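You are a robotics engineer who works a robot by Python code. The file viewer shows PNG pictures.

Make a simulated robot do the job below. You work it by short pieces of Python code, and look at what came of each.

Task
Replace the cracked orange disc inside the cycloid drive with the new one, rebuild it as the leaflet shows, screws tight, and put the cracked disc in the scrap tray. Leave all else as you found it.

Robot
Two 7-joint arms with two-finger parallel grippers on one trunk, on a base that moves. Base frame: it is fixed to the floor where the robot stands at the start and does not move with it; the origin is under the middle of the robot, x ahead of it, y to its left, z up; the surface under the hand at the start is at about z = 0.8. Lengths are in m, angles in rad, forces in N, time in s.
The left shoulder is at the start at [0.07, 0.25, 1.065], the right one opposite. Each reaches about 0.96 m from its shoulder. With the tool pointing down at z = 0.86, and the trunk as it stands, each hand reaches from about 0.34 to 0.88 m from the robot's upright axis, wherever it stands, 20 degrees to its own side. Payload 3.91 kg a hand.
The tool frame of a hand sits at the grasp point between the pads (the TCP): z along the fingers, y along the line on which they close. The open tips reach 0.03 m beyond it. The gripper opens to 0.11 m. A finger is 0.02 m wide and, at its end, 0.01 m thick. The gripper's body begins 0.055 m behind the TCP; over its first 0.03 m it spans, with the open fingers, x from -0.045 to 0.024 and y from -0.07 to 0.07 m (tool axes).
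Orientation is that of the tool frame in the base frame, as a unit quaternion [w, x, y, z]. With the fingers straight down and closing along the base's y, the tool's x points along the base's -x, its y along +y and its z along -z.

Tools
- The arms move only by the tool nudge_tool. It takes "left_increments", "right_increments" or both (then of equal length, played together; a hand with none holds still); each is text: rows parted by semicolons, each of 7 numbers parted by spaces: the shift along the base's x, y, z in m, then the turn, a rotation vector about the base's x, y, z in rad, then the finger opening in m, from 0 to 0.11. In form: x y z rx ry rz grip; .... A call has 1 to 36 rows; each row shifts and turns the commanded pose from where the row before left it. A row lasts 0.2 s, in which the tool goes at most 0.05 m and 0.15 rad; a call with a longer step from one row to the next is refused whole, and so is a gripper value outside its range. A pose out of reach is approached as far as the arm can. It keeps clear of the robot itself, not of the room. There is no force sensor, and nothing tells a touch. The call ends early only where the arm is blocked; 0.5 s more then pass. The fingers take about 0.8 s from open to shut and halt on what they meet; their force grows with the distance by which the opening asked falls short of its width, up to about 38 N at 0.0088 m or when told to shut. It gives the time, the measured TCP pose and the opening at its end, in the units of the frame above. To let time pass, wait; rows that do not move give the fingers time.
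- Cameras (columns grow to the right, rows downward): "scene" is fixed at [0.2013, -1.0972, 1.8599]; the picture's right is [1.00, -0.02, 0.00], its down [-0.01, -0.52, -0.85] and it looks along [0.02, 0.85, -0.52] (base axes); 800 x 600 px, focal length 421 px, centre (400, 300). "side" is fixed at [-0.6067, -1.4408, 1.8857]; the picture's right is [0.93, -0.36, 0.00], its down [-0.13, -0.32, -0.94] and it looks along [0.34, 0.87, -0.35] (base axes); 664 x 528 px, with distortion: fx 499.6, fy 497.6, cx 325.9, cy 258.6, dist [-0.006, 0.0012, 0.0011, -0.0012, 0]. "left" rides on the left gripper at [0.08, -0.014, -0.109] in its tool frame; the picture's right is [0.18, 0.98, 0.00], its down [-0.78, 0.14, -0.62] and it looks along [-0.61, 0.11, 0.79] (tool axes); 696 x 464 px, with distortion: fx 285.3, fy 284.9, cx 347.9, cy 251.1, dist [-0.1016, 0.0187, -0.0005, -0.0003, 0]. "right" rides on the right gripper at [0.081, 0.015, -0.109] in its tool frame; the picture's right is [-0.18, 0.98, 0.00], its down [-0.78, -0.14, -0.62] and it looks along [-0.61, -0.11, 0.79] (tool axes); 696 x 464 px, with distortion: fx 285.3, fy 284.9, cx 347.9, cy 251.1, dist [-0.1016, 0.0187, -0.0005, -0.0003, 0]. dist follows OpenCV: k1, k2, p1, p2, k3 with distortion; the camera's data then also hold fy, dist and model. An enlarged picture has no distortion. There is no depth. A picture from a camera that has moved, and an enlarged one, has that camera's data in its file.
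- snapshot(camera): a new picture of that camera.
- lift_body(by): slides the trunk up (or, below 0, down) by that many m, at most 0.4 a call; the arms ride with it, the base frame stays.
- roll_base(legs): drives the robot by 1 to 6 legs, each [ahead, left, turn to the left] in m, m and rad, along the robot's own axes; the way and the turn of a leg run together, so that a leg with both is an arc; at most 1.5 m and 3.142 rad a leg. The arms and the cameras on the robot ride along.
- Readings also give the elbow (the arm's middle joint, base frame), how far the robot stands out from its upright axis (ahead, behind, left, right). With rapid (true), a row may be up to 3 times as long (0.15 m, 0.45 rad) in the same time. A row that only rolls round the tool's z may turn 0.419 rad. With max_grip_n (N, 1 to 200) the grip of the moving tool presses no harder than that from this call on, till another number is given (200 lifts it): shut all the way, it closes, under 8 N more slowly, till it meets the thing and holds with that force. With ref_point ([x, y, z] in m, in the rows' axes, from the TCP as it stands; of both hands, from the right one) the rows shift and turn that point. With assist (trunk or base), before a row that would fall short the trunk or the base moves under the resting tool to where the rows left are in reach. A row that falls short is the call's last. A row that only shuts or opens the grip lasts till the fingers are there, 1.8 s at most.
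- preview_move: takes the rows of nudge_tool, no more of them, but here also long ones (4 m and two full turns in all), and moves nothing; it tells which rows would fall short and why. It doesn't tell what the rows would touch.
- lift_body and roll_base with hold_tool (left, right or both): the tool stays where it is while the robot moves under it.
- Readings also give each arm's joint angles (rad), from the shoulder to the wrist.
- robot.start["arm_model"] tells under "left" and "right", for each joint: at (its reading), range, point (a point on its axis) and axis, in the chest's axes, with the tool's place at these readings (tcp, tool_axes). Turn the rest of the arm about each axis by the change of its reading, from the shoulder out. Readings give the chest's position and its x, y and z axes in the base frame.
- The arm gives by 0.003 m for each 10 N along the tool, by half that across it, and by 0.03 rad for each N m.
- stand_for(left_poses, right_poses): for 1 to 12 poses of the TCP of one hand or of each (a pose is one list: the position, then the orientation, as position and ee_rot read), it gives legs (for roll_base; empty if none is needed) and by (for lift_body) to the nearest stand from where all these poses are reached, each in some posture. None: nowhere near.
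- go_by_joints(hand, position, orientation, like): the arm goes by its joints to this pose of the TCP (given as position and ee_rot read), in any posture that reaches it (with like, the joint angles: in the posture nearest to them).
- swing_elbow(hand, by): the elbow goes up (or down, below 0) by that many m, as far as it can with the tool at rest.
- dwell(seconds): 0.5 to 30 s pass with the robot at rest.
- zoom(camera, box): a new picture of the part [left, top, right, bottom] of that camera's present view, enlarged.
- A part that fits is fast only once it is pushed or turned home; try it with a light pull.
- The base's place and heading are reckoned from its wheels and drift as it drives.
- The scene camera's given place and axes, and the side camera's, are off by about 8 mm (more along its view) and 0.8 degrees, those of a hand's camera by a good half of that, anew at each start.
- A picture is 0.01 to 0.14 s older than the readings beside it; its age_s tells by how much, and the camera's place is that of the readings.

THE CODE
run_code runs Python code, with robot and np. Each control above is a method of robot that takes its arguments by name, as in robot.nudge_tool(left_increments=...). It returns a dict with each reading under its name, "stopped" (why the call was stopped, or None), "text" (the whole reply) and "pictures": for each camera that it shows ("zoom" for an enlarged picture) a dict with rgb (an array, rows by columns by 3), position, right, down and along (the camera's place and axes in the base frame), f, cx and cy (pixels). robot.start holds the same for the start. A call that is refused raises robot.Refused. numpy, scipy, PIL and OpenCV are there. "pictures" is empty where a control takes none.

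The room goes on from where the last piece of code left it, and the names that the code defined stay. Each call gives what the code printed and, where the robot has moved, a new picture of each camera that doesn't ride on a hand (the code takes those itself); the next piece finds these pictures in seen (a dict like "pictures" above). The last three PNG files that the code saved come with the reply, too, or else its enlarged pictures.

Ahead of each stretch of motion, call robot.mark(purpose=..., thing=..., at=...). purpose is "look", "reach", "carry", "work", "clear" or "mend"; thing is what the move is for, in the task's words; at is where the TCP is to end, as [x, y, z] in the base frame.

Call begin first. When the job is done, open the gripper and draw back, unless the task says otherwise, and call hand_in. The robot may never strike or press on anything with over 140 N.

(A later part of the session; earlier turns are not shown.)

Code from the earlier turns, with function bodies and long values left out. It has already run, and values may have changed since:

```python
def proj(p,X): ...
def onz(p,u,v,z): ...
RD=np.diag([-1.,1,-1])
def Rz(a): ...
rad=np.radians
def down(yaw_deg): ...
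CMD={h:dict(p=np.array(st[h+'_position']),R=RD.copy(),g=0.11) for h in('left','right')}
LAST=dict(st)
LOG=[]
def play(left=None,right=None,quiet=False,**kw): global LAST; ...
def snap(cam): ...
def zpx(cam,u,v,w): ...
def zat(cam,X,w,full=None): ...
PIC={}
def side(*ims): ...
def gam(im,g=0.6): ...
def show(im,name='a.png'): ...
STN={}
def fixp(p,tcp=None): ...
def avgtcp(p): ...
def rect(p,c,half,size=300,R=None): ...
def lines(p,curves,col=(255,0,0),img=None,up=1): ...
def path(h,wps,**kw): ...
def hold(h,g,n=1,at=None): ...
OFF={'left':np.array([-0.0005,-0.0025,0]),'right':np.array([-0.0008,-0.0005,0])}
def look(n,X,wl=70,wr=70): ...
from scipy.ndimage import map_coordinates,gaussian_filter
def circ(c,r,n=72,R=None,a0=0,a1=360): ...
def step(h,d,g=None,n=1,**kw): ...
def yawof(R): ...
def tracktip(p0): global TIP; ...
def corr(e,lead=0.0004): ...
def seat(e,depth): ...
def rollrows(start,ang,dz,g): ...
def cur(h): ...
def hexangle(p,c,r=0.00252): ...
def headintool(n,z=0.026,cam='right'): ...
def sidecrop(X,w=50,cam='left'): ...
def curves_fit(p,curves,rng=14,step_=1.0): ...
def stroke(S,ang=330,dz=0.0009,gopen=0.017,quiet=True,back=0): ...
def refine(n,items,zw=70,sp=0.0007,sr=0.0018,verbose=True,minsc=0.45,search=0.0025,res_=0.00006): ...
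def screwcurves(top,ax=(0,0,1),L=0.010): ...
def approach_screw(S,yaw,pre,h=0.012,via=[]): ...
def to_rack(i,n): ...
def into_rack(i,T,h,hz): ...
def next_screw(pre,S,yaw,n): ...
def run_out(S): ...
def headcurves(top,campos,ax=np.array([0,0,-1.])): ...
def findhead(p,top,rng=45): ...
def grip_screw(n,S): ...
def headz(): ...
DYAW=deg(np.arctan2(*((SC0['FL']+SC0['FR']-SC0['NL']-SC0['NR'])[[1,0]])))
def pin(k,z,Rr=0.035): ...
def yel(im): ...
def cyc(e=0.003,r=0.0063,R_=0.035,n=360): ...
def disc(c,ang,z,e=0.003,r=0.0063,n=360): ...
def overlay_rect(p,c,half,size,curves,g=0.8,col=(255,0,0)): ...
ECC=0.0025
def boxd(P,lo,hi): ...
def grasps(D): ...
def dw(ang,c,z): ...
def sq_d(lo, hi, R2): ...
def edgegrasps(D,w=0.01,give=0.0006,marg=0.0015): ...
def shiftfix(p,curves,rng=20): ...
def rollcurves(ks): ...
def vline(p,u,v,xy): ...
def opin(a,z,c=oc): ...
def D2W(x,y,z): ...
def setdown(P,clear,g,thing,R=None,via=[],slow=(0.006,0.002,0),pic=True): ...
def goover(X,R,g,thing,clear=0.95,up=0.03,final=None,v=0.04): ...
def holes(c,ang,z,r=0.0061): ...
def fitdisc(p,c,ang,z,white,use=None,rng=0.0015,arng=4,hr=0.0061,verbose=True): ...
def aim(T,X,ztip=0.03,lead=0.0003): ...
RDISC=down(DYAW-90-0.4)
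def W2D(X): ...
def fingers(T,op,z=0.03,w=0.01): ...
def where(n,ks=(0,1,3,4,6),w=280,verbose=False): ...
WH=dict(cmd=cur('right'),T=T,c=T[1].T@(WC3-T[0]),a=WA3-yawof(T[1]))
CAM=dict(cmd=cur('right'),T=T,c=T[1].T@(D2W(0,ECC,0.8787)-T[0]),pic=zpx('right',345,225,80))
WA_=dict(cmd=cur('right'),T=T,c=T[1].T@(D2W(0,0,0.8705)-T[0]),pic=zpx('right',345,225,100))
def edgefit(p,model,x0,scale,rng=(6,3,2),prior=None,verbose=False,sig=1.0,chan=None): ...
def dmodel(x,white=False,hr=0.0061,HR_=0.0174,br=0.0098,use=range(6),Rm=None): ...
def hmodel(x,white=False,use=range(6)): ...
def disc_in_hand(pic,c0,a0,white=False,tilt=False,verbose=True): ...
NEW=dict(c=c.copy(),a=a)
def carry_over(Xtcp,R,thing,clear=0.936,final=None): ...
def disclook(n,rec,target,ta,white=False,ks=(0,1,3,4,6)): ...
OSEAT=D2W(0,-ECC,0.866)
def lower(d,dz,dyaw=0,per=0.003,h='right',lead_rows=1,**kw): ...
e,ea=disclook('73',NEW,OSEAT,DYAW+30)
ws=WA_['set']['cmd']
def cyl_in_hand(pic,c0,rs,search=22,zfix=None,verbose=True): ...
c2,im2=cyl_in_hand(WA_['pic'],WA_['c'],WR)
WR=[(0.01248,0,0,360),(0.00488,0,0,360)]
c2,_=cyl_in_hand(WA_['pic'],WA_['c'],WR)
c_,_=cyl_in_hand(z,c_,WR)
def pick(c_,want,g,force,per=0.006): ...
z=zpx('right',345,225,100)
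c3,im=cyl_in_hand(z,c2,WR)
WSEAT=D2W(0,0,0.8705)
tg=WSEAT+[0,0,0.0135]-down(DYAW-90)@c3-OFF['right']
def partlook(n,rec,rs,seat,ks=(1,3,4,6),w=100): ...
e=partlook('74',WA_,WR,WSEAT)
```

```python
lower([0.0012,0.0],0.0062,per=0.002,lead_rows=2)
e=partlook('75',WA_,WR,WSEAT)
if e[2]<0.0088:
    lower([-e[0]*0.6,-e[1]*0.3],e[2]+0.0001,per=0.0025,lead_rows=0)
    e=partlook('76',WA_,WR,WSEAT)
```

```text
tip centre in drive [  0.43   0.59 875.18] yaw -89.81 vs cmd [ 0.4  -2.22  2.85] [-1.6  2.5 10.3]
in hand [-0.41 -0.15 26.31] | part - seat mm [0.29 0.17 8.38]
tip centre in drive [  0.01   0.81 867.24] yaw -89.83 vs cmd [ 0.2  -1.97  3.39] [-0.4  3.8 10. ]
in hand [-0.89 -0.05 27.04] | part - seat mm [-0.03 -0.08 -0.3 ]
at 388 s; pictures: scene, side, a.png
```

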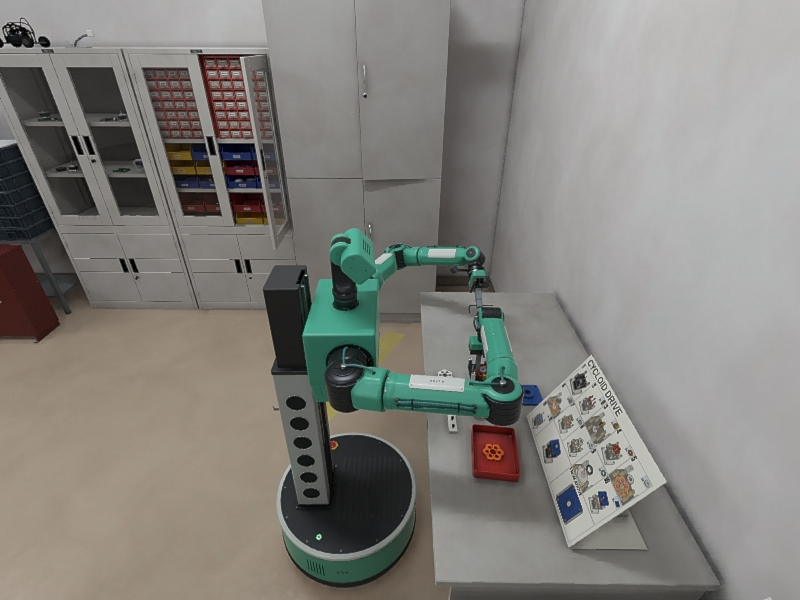

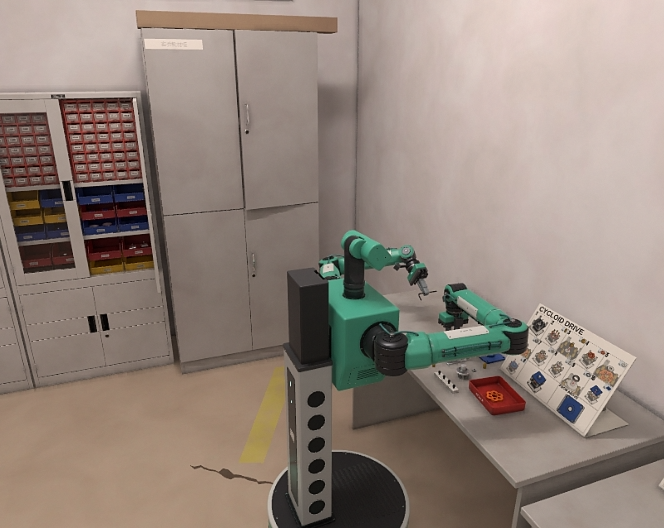

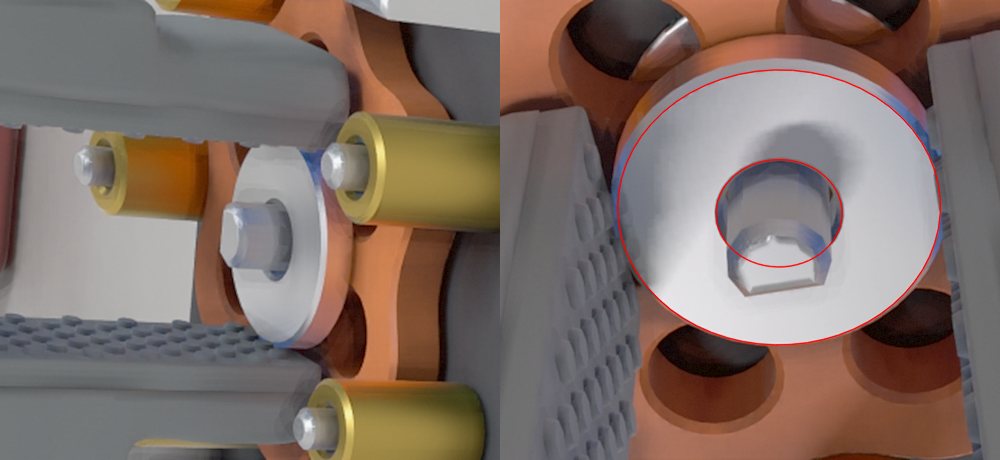

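```python
robot.mark(purpose='clear',thing='washer',at=list(CMD['right']['p']+[0,0,0.035]))
play(right=hold('right',0.034),quiet=True)
T,X=where('77',(1,3,4,6),w=140);PIC['R77y']=zat('right',D2W(0,0,0.875),70,fixp(PIC['R77']))
cs_=CAM['set']['cmd']
goover(cs_[0]+[0,0,0.014],cs_[1],0.028,'upper cam',clear=0.935,up=0.024,final=cs_[0])
CR=[(0.0084,0,0,360)]
c2,im2=cyl_in_hand(CAM['pic_up'],CAM['c'],CR);print(c2*1e3,CAM['c']*1e3)
z=zpx('right',348,205,80);c_,im=cyl_in_hand(z,[0,0,0.037],CR,search=35);print(c_*1e3)
def tooltop(pic,c,half=0.011,size=330): return gam(rect(fixp(pic,(np.zeros(3),RD)),RD@c,half,size),0.8)
a=side(tooltop(CAM['pic_up'],c2),tooltop(z,c_))
Rd=Rz(rad(DYAW-90))
b=side(*[gam(rect(fixp(PIC[n]),D2W(0,0,0.8777),0.007,330,Rd),0.8) for n in('R58y','R77y')])
show(side(a,b))
```

```text
tip centre in drive [  0.62   1.5  865.94] yaw -89.80 vs cmd [ 0.88 -1.27  2.08] [-1.7  5.4 10.4]
right t=391.3 pos [ 0.5345 -0.0868  0.8452] err mm [-0.5 -1.8  1.7] rot mrad [ 3.  6. 10.] open 0.0284 q [1.553, 0.546, -1.637, 1.871, -1.606, 1.501, -0.22]
fit rms px 0.26 on 53
[ 0.3679  0.1223 21.8542] [-0.3394 -0.5026 23.4728]
fit rms px 0.36 on 49
[ 0.3515  2.4017 33.7982]
at 391 s; pictures: scene, side, a.png
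```

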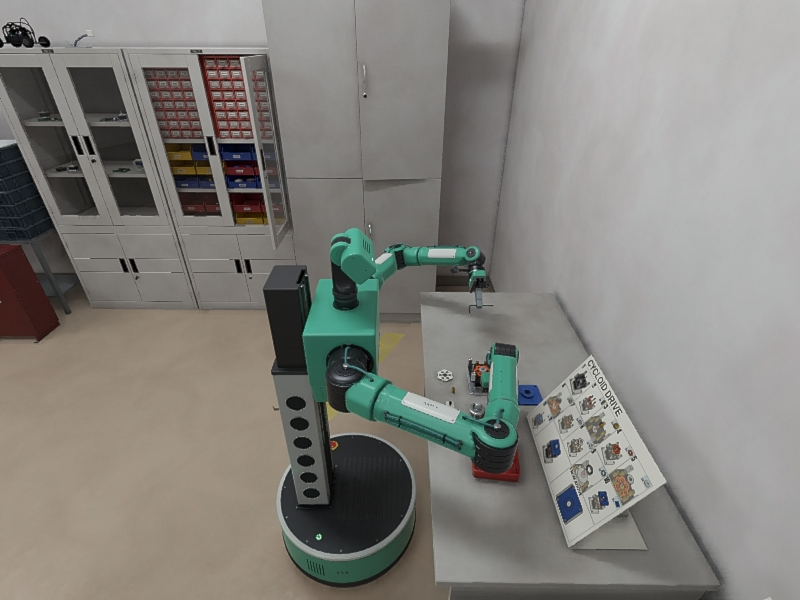

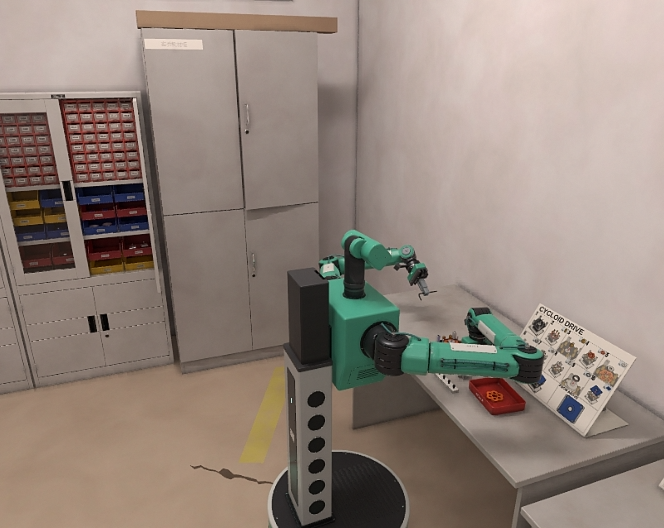

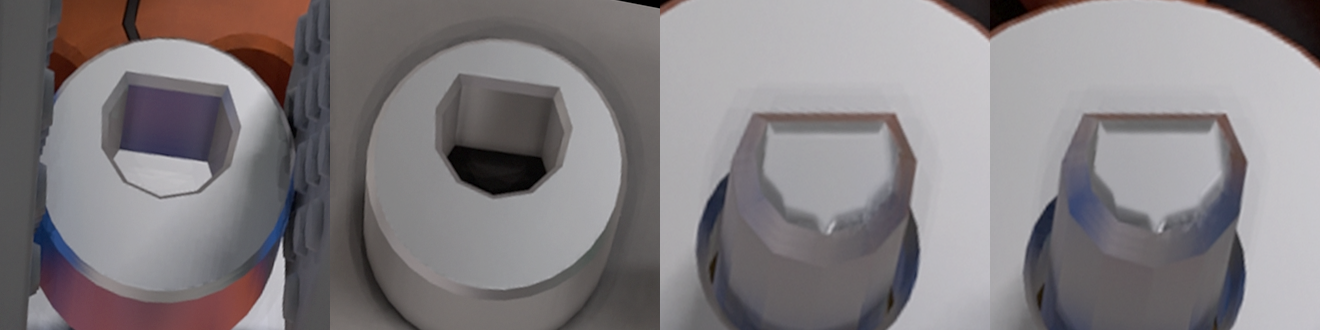

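```python
CR=[(0.0085,0,0,360)]
c2,_=cyl_in_hand(CAM['pic_up'],CAM['c'],CR);c_,_=cyl_in_hand(z,c_,CR);print(c2*1e3,c_*1e3)
c_[2]=max(c_[2],0.0355)
pick(c_,[0,0,0.0232],0.028,18)
z=zpx('right',345,228,80);c3,im=cyl_in_hand(z,[0,0,0.0232],CR);print(c3*1e3)
def flatangle(pic,c):
    p=fixp(pic,(np.zeros(3),RD));C=RD@c;best=[]
    for a in np.arange(-25,25.1,0.25):
        for d in (0.0057,0.0058,0.0059,0.006,0.0061,0.0062):
            q=C+np.array([[d,y,0] for y in np.linspace(-0.003,0.003,20)])@Rz(rad(a)).T
            best.append((a,d,proj(p,q)))
    im=np.sqrt(p['rgb'].astype(float).mean(2)+1);gy=gaussian_filter(im,1,order=(1,0));gx=gaussian_filter(im,1,order=(0,1));S=[]
    for a,d,uv in best:
        t=uv[-1]-uv[0];t/=np.linalg.norm(t);S.append(abs((-map_coordinates(gx,uv.T[::-1],order=1)*t[1]+map_coordinates(gy,uv.T[::-1],order=1)*t[0]).mean()))
    return best[int(np.argmax(S))][:2]
print(flatangle(CAM['pic_up'],c2),flatangle(z,c3));show(side(tooltop(CAM['pic_up'],c2),tooltop(z,c3)))
```

```text
fit rms px 0.29 on 53
fit rms px 0.43 on 49
[-0.5525 -0.041  23.3058] [-0.1336  2.3646 34.7292]
right t=393.5 pos [ 0.537  -0.0866  0.8331] err mm [-0.3 -1.5  1.9] rot mrad [-4.  4. 10.] open 0.0169 q [1.538, 0.541, -1.649, 1.857, -1.627, 1.491, -0.227]
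fit rms px 0.30 on 50
[-1.0164 -0.0207 25.1368]
(np.float64(-8.25), 0.0059) (np.float64(-9.75), 0.0059)
at 394 s; pictures: scene, side, a.png
```

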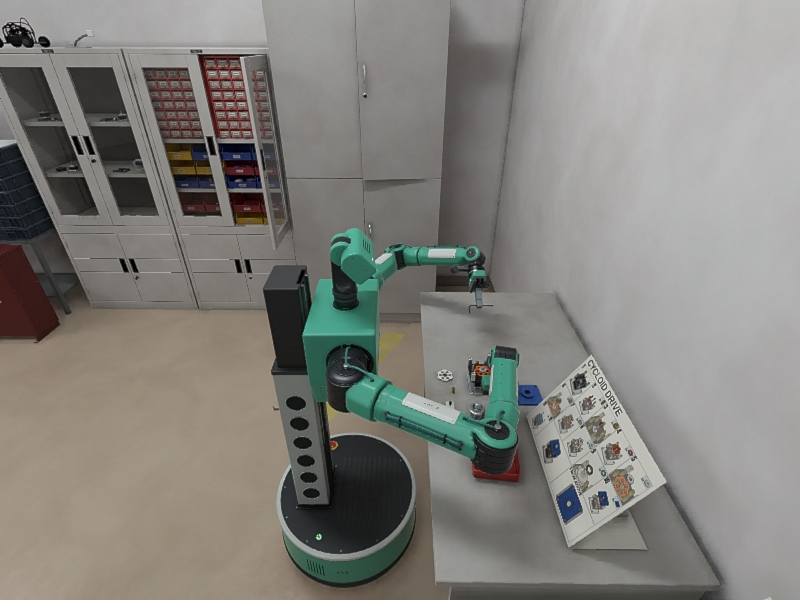

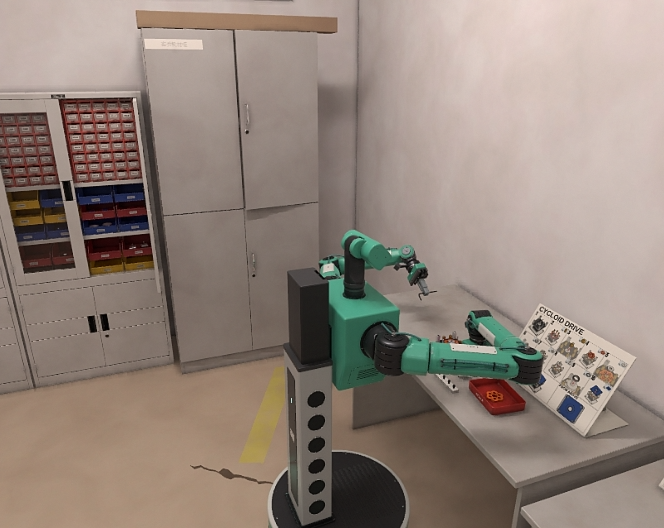

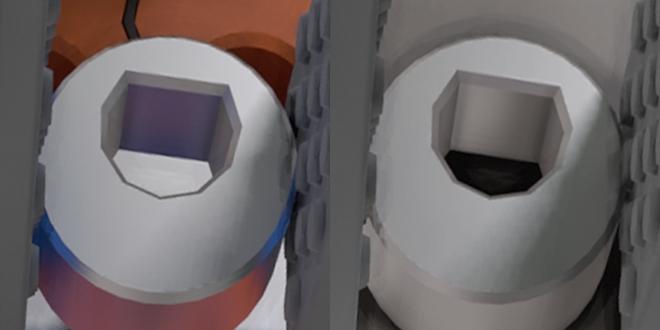

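```python
CAM['c3']=c3;CSEAT=D2W(0,ECC,0.8787)
OFF['right']=np.array([0.0005,-0.0020,0.0027])
RC=down(DYAW-90+9-0.55)
tg=CSEAT+[0,0,0.0098]-down(DYAW-81)@c3-OFF['right']
carry_over(tg,RC,'upper cam',final=tg-[0,0,0.0098])
e=partlook('78',CAM,CR,CSEAT,w=80);T=STN[('right',len(LOG))]
print('flat vs shaft',flatangle(CAM['z'],CAM['c3'])[0]+yawof(T[1])-(DYAW-90))
```

```text
right t=396.4 pos [0.5097 0.0411 0.9139] err mm [ 0.2 -2.   3. ] rot mrad [1. 4. 7.] open 0.0169 q [1.655, 0.246, -1.567, 1.751, -1.487, 1.58, -0.194]
tip centre in drive [ -1.05   2.95 883.66] yaw -81.11 vs cmd [-0.34 -2.55  2.72] [0.4 2.9 7.7]
in hand [-1.15 -0.07 25.4 ] | part - seat mm [-0.94 -0.68  9.56]
flat vs shaft 0.14141300184294892
at 396 s; pictures: scene, side, a.png
```

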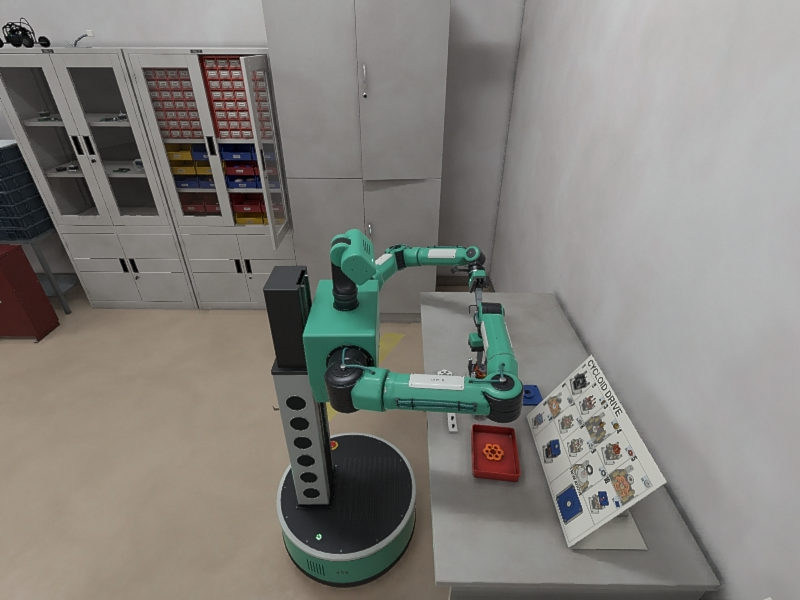

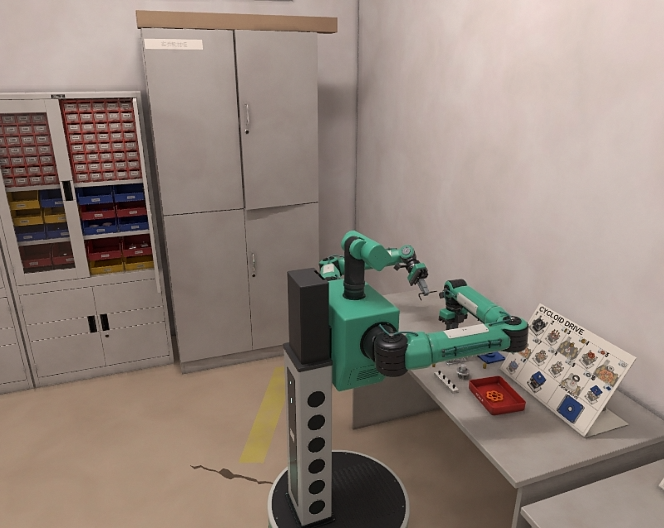

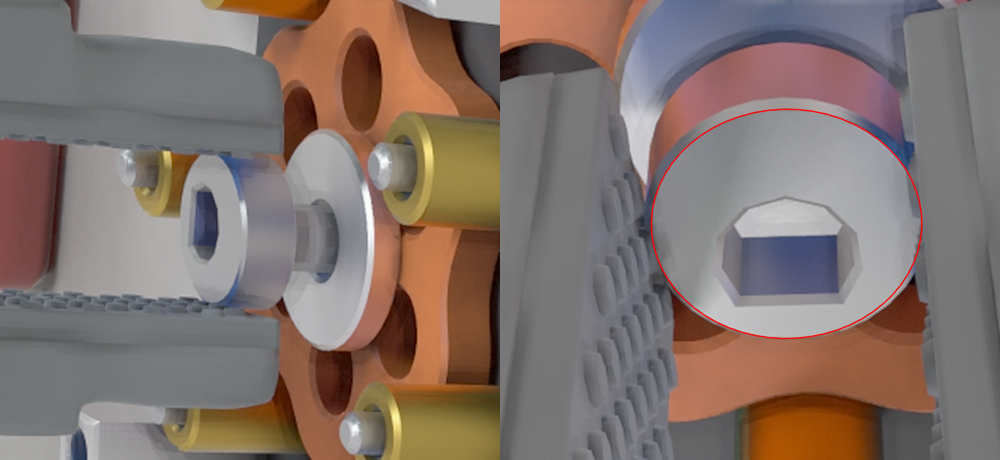

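```python
lower([0.0008,0.0006],0.0048,per=0.0016,lead_rows=2)
e=partlook('79',CAM,CR,CSEAT,w=80)
if e[2]<0.0056:
    lower([-e[0]*0.6,-e[1]*0.3],e[2]+0.0002,per=0.002,lead_rows=0)
    e=partlook('80',CAM,CR,CSEAT,w=80)
```

```text
tip centre in drive [ -0.02   3.78 877.86] yaw -81.12 vs cmd [ 0.01 -2.31  1.72] [-0.7  6.   7.5]
in hand [-0.65  0.02 24.58] | part - seat mm [0.16 0.64 4.58]
tip centre in drive [ -0.03   3.8  874.44] yaw -81.07 vs cmd [ 0.04 -2.04  3.09] [-2.4  4.3  8.3]
in hand [-0.89 -0.03 25.03] | part - seat mm [0.11 0.42 0.71]
at 399 s; pictures: scene, side, a.png
```

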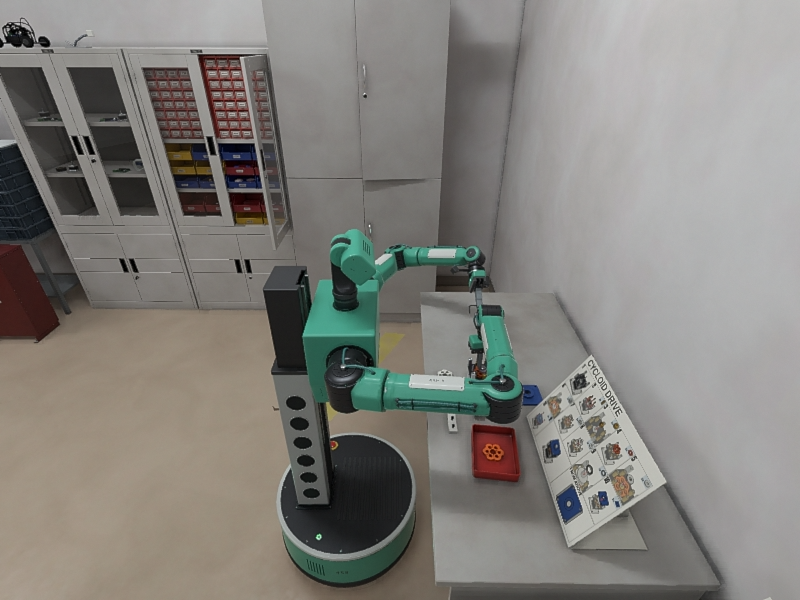

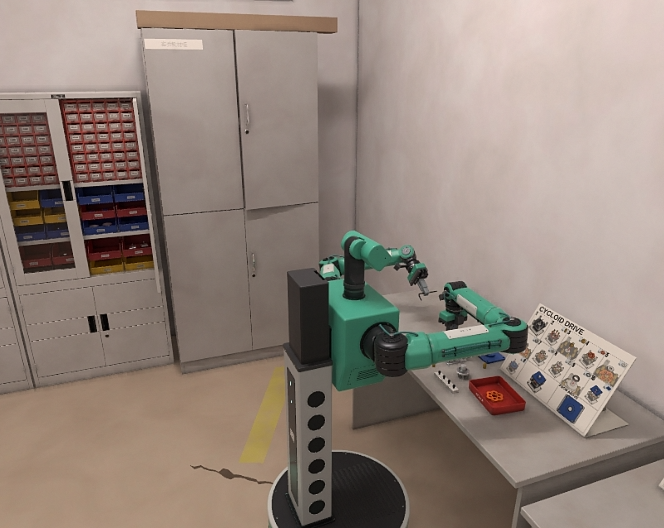

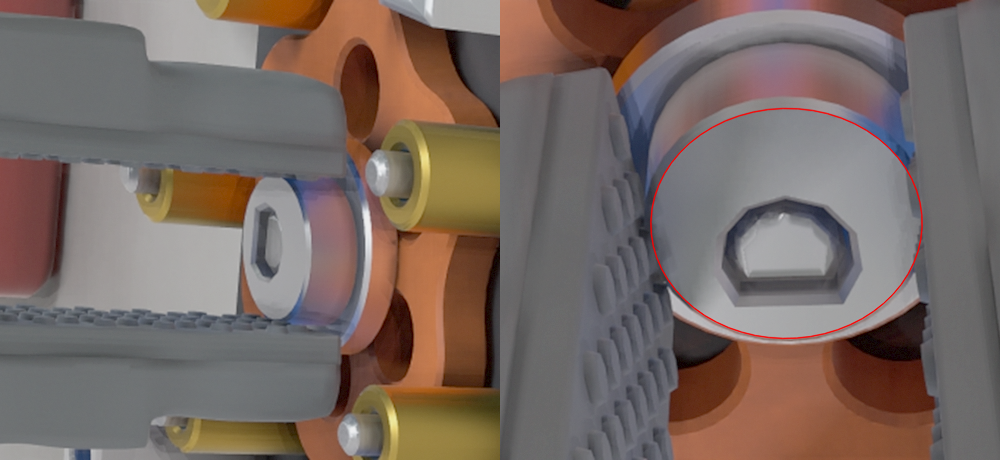

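```python
robot.mark(purpose='clear',thing='upper cam',at=list(CMD['right']['p']+[0,0,0.03]))
play(right=hold('right',0.028),quiet=True)
T,X=where('81',(1,3,4,6),w=140)
z=zpx('right',345,225,80);c4,im=cyl_in_hand(z,CAM['c3'],CR,search=14);print('cam - seat',(T[0]+T[1]@c4-CSEAT)*1e3,'flat',flatangle(z,c4)[0]+yawof(T[1])-(DYAW-90))
ws=WH['set']['cmd']
c=CMD['right']['p'];s=path('right',[(c+[0,0,0.02],None,0.028)],v=0.01,ease=False)
s+=path('right',[(c+[0,0,0.03],None,0.028),([ws[0][0],ws[0][1],0.935],ws[1],0.068),(ws[0]+[0,0,0.015],ws[1],0.068)],v=0.04,blend=0.02,start=s[-1])
robot.mark(purpose='reach',thing='white disc',at=list(ws[0]));play(right=s)
L=zat('left',D2W(0,0.005,0.872),60,fixp(snap('left')))
show(side(gam(PIC['L55y']['rgb'])[:,100:600],gam(L['rgb'])[:,100:600]))
print(disc_in_hand(PIC['R53z'],WH['c'],WH['a'],True))
z=zpx('right',348,195,240);c_,a_=disc_in_hand(z,WH['c']+[0,0,0.015],WH['a'],True);print(c_*1e3,a_)
```

```text
tip centre in drive [  0.04   3.98 873.52] yaw -81.03 vs cmd [ 0.17 -1.84  2.16] [-3.6  6.2  9.1]
fit rms px 0.28 on 53
cam - seat [ 0.0559 -0.2203 -0.2975] flat -0.030178300355430565
right t=402.0 pos [0.384  0.0719 0.8458] err mm [-1.  -3.1  2. ] rot mrad [-1.  1.  7.] open 0.068 q [1.585, 0.143, -1.672, 2.007, -1.604, 1.475, 0.321]
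fit rms px 0.28 on 288
(array([ 0.0075, -0.0001,  0.0221]), np.float64(89.86021031509496))
fit rms px 0.27 on 288
[ 7.9361  0.9059 37.3097] 89.94547947252507
at 402 s; pictures: scene, side, a.png
```

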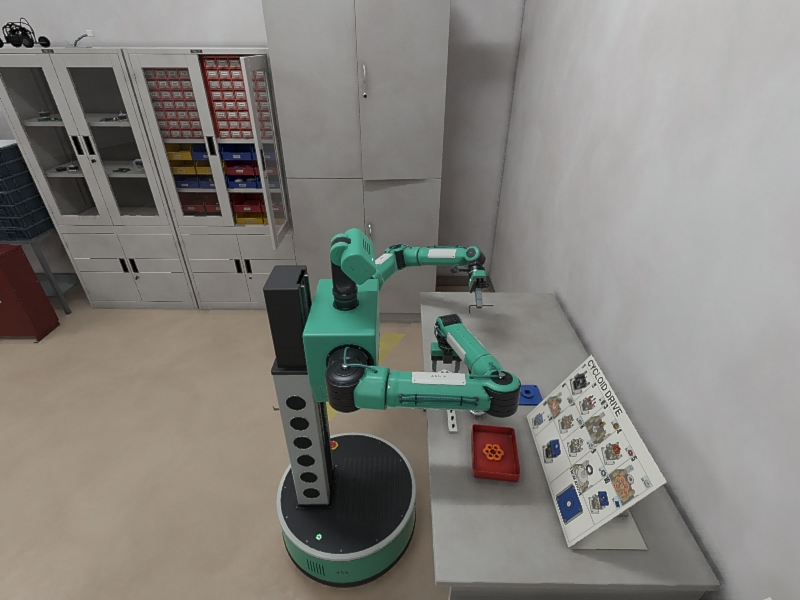

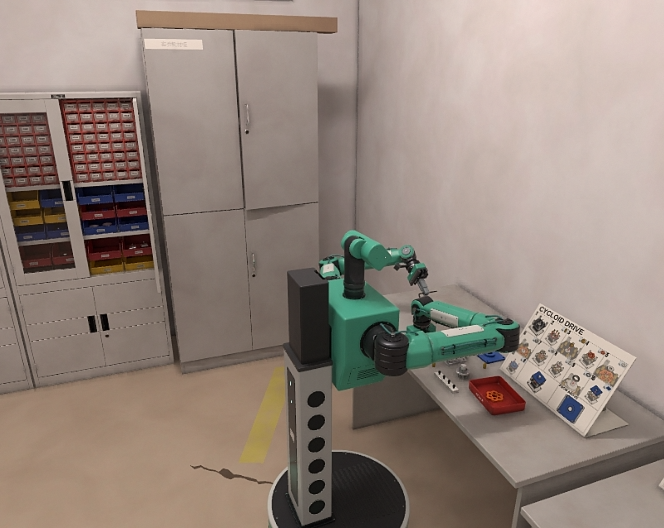

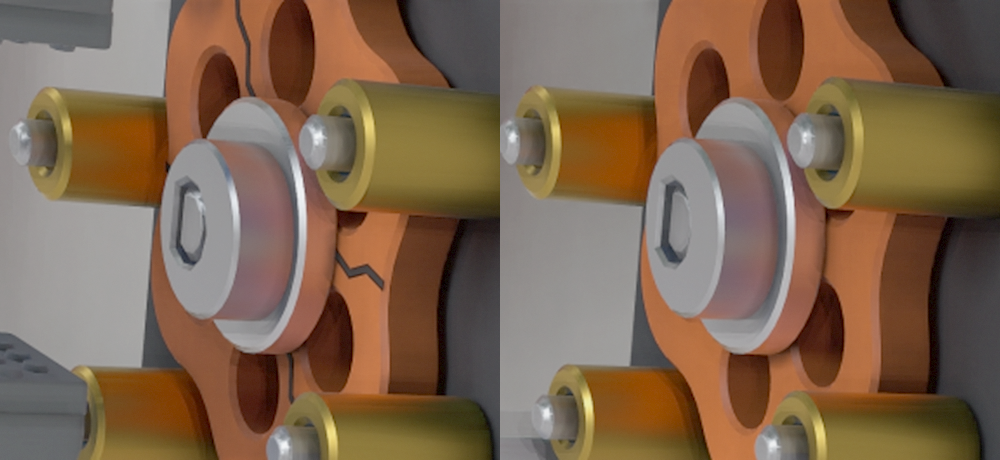

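```python
want=np.array([0.0077,0,0.0232]);T=avgtcp(snap('right'));tgt=CMD['right']['p']+T[1]@(c_-want)
play(right=path('right',[(tgt+[0,0,0.007],None,0.068),(tgt,None,0.068)],v=0.006,blend=0.002),quiet=True)
z=zpx('right',348,200,240);c_,a_=disc_in_hand(z,want,a_,True);print(c_*1e3,a_)
if abs(c_[0]-want[0])>0.0004:
    step('right',T[1]@((c_-want)*[1,0.7,0]),quiet=True)
    z=zpx('right',348,200,240);c_,a_=disc_in_hand(z,want,a_,True);print(c_*1e3,a_)
if abs(c_[0]-want[0])<0.0005:
    play(right=hold('right',0),max_grip_n=20)
    z=zpx('right',348,200,240);c_,a_,tl=disc_in_hand(z,c_*[1,0,1],a_,True,tilt=True);print(c_*1e3,a_,tl)
show(gam(z['rgb'])[::2,::2])
```

```text
fit rms px 0.27 on 285
[ 6.6774 -0.148  23.5701] 89.94105043732276
fit rms px 0.28 on 288
[ 8.4097  0.0744 23.8392] 89.9426543258732
at 404 s; pictures: scene, side, a.png
```

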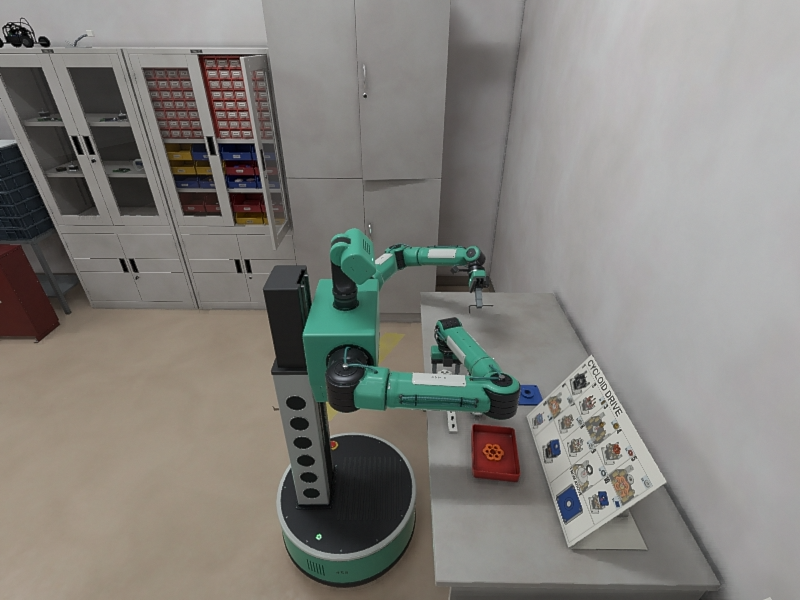

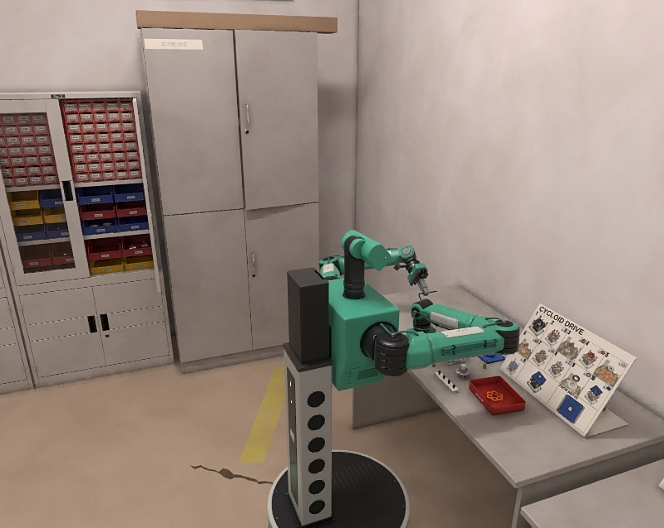

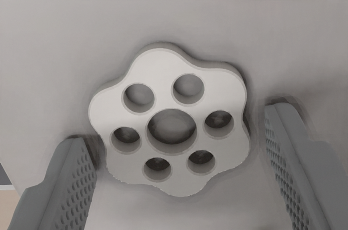

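```python
step('right',T[1]@np.array([0.0005,0,0.0003]),quiet=True)
z=zpx('right',348,200,240);c_,a_=disc_in_hand(z,want,a_,True);print(c_*1e3,a_)
if abs(c_[0]-want[0])<0.00055:
    play(right=hold('right',0),max_grip_n=20)
    z=zpx('right',348,200,240);c_,a_,tl=disc_in_hand(z,c_*[1,0,1],a_,True,tilt=True);print(c_*1e3,a_,tl)
show(gam(z['rgb'])[::2,::2])
```

```text
fit rms px 0.27 on 288
[ 8.398   0.0627 23.8882] 89.9477179420018
at 404 s; pictures: scene, side, a.png
```

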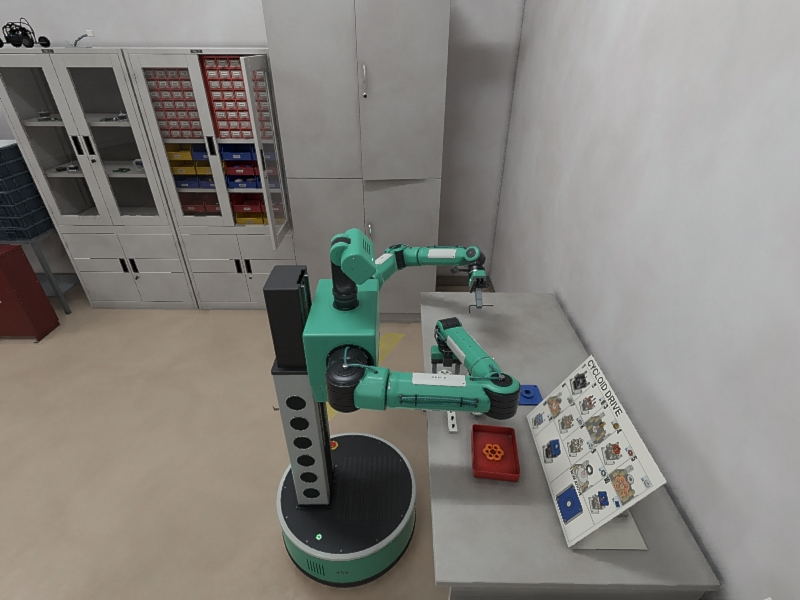

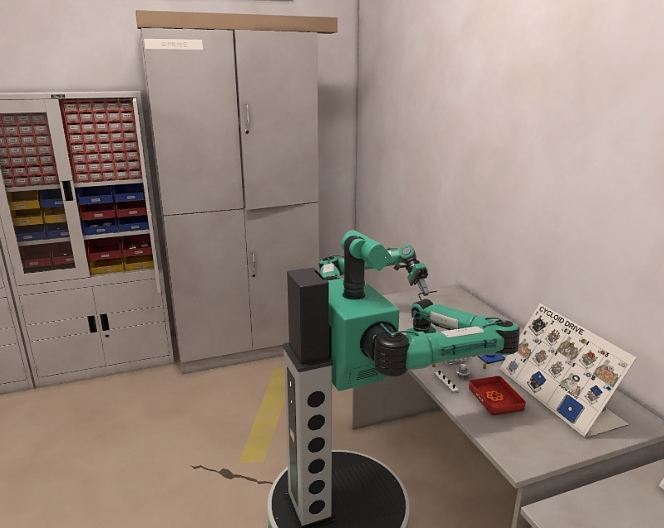

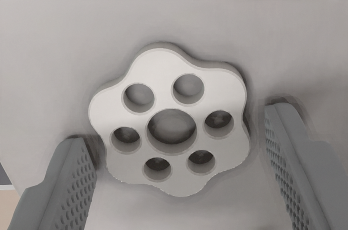

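```python
play(right=hold('right',0),max_grip_n=20)
z=zpx('right',348,200,240);c_,a_,tl=disc_in_hand(z,c_*[1,0,1],a_,True,tilt=True);print(c_*1e3,a_,tl)
assert 0.054<LAST['right_opening']<0.0565
WH2=dict(c=c_,a=a_);WHSEAT=D2W(0,ECC,0.8788)
OFF['right']=np.array([0.0005,-0.0021,0.0025])
RW=down(DYAW-a_-0.5)
tg=WHSEAT+[0,0,0.0135]-down(DYAW-90)@c_-OFF['right']
carry_over(tg,RW,'white disc',final=tg-[0,0,0.0135])
e,ea=disclook('82',WH2,WHSEAT,DYAW,True,ks=(3,4))
```

```text
right t=405.3 pos [0.3851 0.0723 0.8325] err mm [-0.7 -2.4  3.1] rot mrad [ 0.  3. 10.] open 0.0552 q [1.566, 0.145, -1.691, 2.002, -1.627, 1.461, 0.316]
fit rms px 0.25 on 280
[ 8.0125 -0.004  23.7595] 89.80012001316919 [-0.002  -0.0039]
right t=408.4 pos [0.5094 0.0328 0.917 ] err mm [ 0.  -1.4  3.4] rot mrad [-3.  3.  9.] open 0.0551 q [1.646, 0.269, -1.571, 1.766, -1.496, 1.576, -0.047]
tip centre in drive [ -0.36  -5.7  886.26] yaw -89.83 vs cmd [ 0.22 -2.23  2.7 ] [-1.5  3.   8.2]
in hand [ 8.04  0.05 23.78] 89.78 | disc - seat mm [-0.32 -0.14 13.67] angle -0.05
at 408 s; pictures: scene, side, a.png
```

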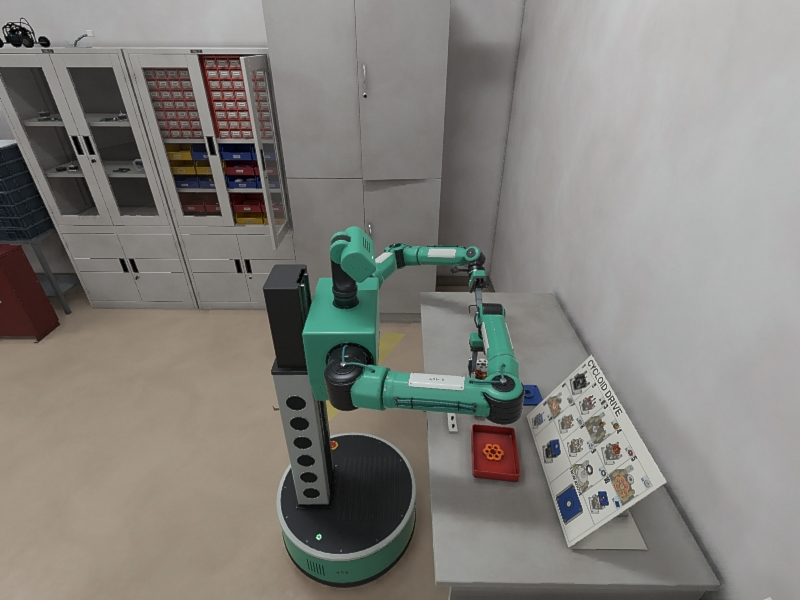

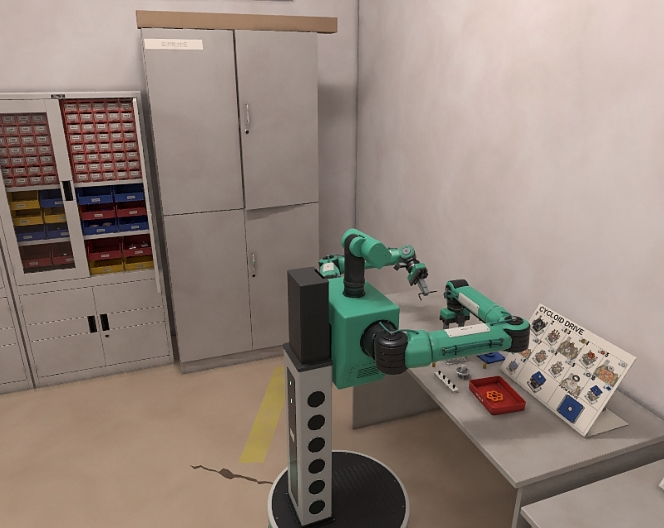

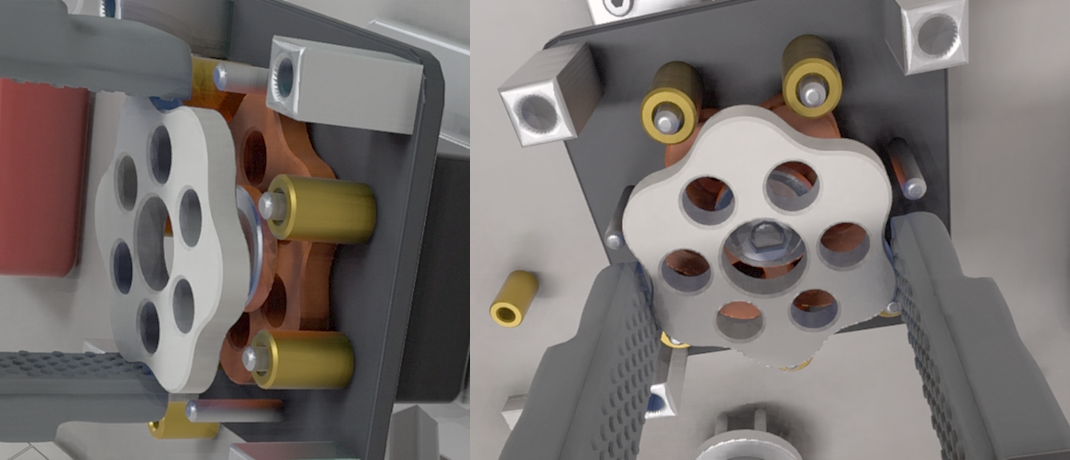

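```python
import inspect
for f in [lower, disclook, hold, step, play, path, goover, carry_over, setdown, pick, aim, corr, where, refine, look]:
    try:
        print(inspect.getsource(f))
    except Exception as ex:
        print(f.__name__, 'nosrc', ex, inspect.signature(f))
print(CMD)
```

```text
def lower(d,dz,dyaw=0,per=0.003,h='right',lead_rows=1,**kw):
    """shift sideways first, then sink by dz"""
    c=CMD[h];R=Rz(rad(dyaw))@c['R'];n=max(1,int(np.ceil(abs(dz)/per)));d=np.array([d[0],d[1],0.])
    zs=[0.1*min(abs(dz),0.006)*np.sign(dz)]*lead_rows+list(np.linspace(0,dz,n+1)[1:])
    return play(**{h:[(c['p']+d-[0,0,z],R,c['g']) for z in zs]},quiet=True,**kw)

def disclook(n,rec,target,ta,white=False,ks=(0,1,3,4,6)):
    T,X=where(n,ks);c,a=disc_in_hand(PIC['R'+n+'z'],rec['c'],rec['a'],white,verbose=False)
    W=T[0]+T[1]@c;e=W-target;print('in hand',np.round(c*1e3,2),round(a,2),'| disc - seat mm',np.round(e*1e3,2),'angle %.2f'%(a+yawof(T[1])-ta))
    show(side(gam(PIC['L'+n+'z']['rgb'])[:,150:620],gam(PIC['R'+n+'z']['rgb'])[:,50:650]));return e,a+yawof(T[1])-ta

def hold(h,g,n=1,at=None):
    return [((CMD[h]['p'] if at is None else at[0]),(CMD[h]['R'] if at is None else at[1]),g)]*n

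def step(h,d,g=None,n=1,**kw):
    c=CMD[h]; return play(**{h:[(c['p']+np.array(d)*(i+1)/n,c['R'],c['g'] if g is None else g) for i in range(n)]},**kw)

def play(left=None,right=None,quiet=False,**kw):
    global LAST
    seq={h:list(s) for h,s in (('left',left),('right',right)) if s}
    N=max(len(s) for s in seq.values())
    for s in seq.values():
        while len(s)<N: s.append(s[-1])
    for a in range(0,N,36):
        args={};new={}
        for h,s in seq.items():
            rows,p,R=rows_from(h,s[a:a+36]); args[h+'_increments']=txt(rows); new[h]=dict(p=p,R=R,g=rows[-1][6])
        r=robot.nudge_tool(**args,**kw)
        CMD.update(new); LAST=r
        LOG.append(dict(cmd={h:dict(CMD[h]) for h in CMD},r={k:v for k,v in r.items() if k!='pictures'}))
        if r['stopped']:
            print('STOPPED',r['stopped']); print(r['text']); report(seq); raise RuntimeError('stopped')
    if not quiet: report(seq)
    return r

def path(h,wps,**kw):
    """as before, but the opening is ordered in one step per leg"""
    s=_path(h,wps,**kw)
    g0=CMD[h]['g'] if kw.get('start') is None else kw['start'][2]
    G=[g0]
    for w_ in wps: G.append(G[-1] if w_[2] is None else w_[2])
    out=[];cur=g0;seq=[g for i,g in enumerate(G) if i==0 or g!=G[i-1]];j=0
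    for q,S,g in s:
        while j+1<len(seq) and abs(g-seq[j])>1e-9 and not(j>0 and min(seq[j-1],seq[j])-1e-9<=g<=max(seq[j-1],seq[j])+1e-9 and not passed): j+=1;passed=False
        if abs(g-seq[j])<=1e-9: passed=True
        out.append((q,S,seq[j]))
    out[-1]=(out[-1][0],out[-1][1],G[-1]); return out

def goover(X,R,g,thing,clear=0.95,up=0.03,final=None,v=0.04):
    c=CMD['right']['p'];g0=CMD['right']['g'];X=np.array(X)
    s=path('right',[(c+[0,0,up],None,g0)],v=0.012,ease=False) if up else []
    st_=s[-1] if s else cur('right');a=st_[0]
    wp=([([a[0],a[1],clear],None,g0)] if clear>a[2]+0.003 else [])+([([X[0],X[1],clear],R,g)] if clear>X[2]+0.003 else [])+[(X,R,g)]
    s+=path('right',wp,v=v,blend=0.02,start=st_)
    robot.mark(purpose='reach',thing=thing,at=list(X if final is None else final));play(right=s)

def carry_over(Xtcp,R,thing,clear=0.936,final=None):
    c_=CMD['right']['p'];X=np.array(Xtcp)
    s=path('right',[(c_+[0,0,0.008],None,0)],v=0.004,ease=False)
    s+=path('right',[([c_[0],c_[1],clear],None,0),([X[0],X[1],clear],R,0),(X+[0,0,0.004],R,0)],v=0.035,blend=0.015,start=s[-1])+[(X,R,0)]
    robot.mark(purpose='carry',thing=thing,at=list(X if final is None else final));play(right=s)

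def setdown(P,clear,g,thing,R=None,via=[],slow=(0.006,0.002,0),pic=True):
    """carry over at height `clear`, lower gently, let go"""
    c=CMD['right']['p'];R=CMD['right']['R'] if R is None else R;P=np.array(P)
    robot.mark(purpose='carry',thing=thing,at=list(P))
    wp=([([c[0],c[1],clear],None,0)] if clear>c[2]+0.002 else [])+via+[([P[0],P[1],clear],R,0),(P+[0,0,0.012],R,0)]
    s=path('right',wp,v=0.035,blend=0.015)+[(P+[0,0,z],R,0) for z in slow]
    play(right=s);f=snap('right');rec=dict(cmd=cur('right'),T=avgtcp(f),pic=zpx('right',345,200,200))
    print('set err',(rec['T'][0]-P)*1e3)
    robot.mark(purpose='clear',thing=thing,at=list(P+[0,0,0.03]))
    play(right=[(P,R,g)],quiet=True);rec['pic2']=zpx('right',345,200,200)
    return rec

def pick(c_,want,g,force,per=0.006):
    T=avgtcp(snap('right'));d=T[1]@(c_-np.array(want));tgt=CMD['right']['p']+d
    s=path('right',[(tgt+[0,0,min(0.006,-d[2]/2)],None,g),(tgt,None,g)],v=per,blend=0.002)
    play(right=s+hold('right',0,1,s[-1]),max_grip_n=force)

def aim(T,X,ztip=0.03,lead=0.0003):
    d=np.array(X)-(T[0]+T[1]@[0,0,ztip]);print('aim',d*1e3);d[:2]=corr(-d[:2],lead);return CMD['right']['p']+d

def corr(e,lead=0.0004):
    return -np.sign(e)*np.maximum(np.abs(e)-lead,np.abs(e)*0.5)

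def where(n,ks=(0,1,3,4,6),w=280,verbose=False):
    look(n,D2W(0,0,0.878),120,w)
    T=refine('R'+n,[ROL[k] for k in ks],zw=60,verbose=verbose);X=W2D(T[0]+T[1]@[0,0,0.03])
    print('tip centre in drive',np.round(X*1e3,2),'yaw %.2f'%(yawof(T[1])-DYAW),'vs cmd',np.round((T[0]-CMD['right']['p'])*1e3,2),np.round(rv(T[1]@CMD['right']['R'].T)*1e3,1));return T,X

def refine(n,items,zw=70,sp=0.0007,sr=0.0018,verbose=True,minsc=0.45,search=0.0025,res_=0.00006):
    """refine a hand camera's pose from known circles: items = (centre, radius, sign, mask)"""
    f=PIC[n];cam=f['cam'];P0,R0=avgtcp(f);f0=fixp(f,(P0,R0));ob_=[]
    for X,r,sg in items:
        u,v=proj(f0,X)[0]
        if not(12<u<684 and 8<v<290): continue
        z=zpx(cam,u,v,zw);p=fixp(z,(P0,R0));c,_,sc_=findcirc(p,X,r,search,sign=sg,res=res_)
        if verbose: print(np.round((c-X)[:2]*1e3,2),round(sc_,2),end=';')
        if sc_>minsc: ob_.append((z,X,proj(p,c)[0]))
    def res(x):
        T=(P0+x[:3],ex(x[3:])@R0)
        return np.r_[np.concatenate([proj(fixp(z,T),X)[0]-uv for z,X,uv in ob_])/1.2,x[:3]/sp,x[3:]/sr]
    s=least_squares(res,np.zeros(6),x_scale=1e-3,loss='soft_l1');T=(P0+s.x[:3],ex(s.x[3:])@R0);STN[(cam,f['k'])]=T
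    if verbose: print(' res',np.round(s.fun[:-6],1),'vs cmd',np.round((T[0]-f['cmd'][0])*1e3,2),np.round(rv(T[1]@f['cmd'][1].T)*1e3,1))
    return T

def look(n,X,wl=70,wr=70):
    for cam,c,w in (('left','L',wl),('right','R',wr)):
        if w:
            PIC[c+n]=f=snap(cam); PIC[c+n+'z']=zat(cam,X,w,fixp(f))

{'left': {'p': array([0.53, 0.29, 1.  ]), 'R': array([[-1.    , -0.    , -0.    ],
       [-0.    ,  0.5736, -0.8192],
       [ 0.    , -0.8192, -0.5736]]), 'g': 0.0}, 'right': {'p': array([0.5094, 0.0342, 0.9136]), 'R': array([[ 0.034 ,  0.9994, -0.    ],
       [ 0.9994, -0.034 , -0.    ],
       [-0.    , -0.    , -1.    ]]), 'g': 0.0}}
at 408 s; pictures: none, as the robot has not moved
```

```python
robot.mark(purpose='carry',thing='white disc',at=list(CMD['right']['p']+[0.0003,0.0001,-0.0137]))
lower([0.0003,0.0001],0.007)
e,ea=disclook('83',WH2,WHSEAT,DYAW,True,ks=(3,4))
print(LAST['text'][:900])
```

```text
tip centre in drive [  0.04  -5.9  878.65] yaw -89.84 vs cmd [ 0.31 -2.55  2.09] [-1.2  2.9  8.1]
in hand [ 7.8   0.02 24.06] 89.79 | disc - seat mm [ 0.04 -0.59  5.78] angle -0.05
t: 409.4
left_position: [0.5276, 0.289, 0.9992]
left_ee_rot: [0.002, 0.002, 0.887, -0.463]
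left_opening: 0.0037
left_joint angles: [1.159, 1.234, -0.974, 1.857, 2.302, -1.264, 0.536]
left_elbow: [0.2108, 0.6264, 1.0289]
right_position: [0.5104, 0.0337, 0.9083]
right_ee_rot: [0.0, 0.716, 0.698, -0.002]
right_opening: 0.0551
right_joint angles: [1.635, 0.269, -1.58, 1.768, -1.508, 1.567, -0.047]
right_elbow: [0.4587, -0.3371, 1.101]
right joints allow a turn about the tool's z of: [2.967, -2.793]
trunk travel left (down, up): [-0.511, 0.429]
robot x, y, heading: [0.0002, 0.0016, 0.002]
stands out: [0.581, 0.29, 0.703, 0.393]
chest position: [0.0035, 0.0014, 1.0762]
chest axes: [[1.0, 0.0, -0.0038], [0.0, 1.0, -0.0016], [0.0038, 0.0016, 1.0]]
at 409 s; pictures: scene, side, a.png
```

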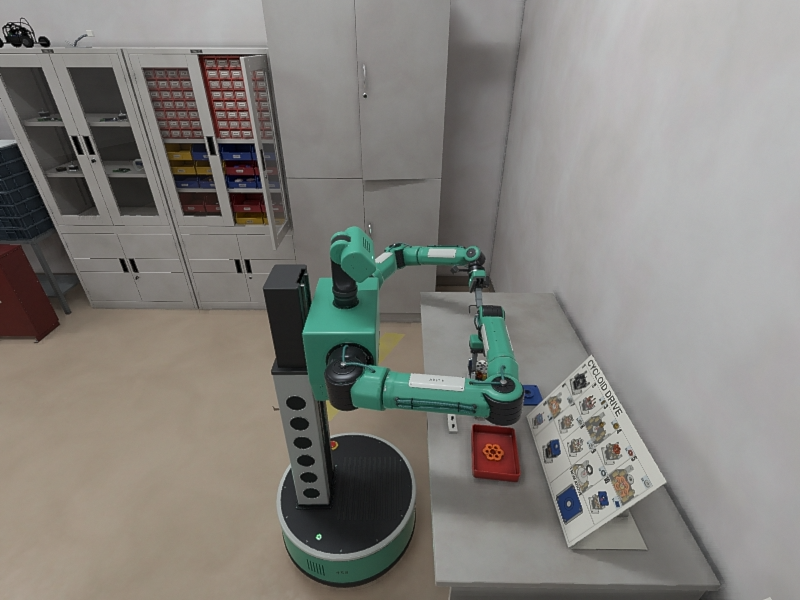

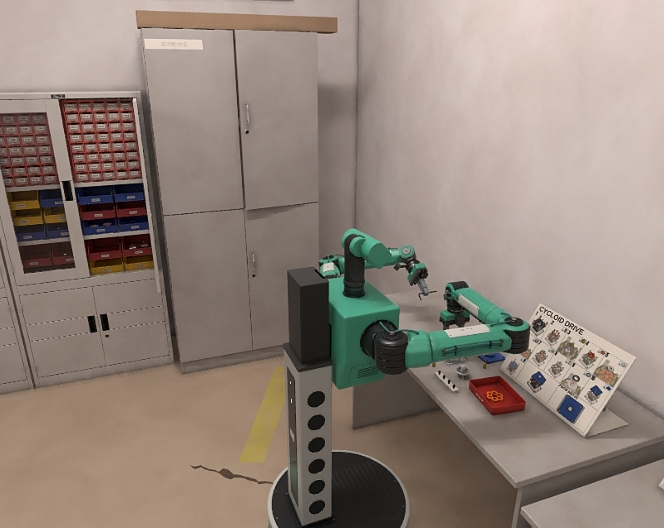

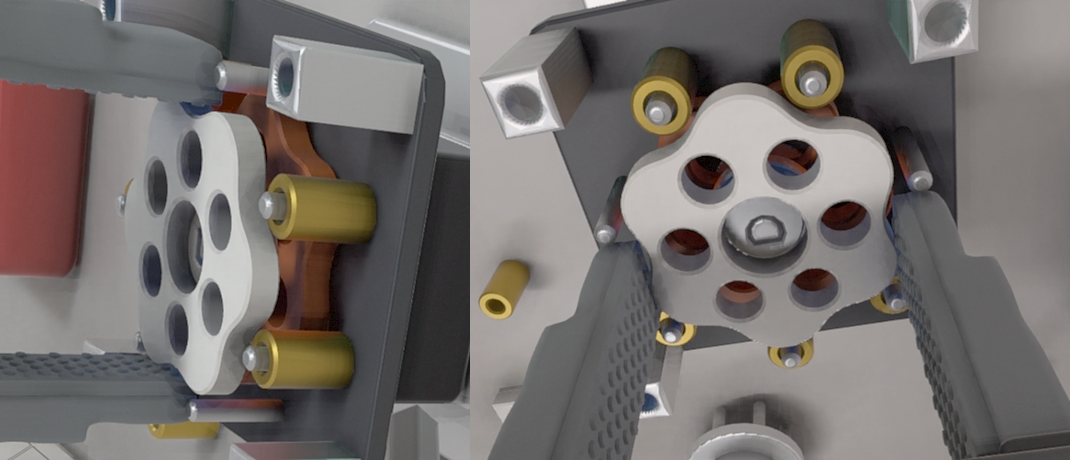

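```python
lower([0.0,0.0004],0.0052)
e,ea=disclook('84',WH2,WHSEAT,DYAW,True,ks=(3,4))
print(LAST['right_position'],CMD['right']['p'],LAST['right_opening'])
```

```text
tip centre in drive [ -0.1   -5.11 873.56] yaw -89.83 vs cmd [ 0.29 -2.14  2.2 ] [-1.6  6.1  8.1]
in hand [ 7.85  0.02 23.95] 89.79 | disc - seat mm [-0.06  0.25  0.8 ] angle -0.04
[0.5109, 0.0338, 0.9038] [0.5097 0.0347 0.9014] 0.0551
at 410 s; pictures: scene, side, a.png
```

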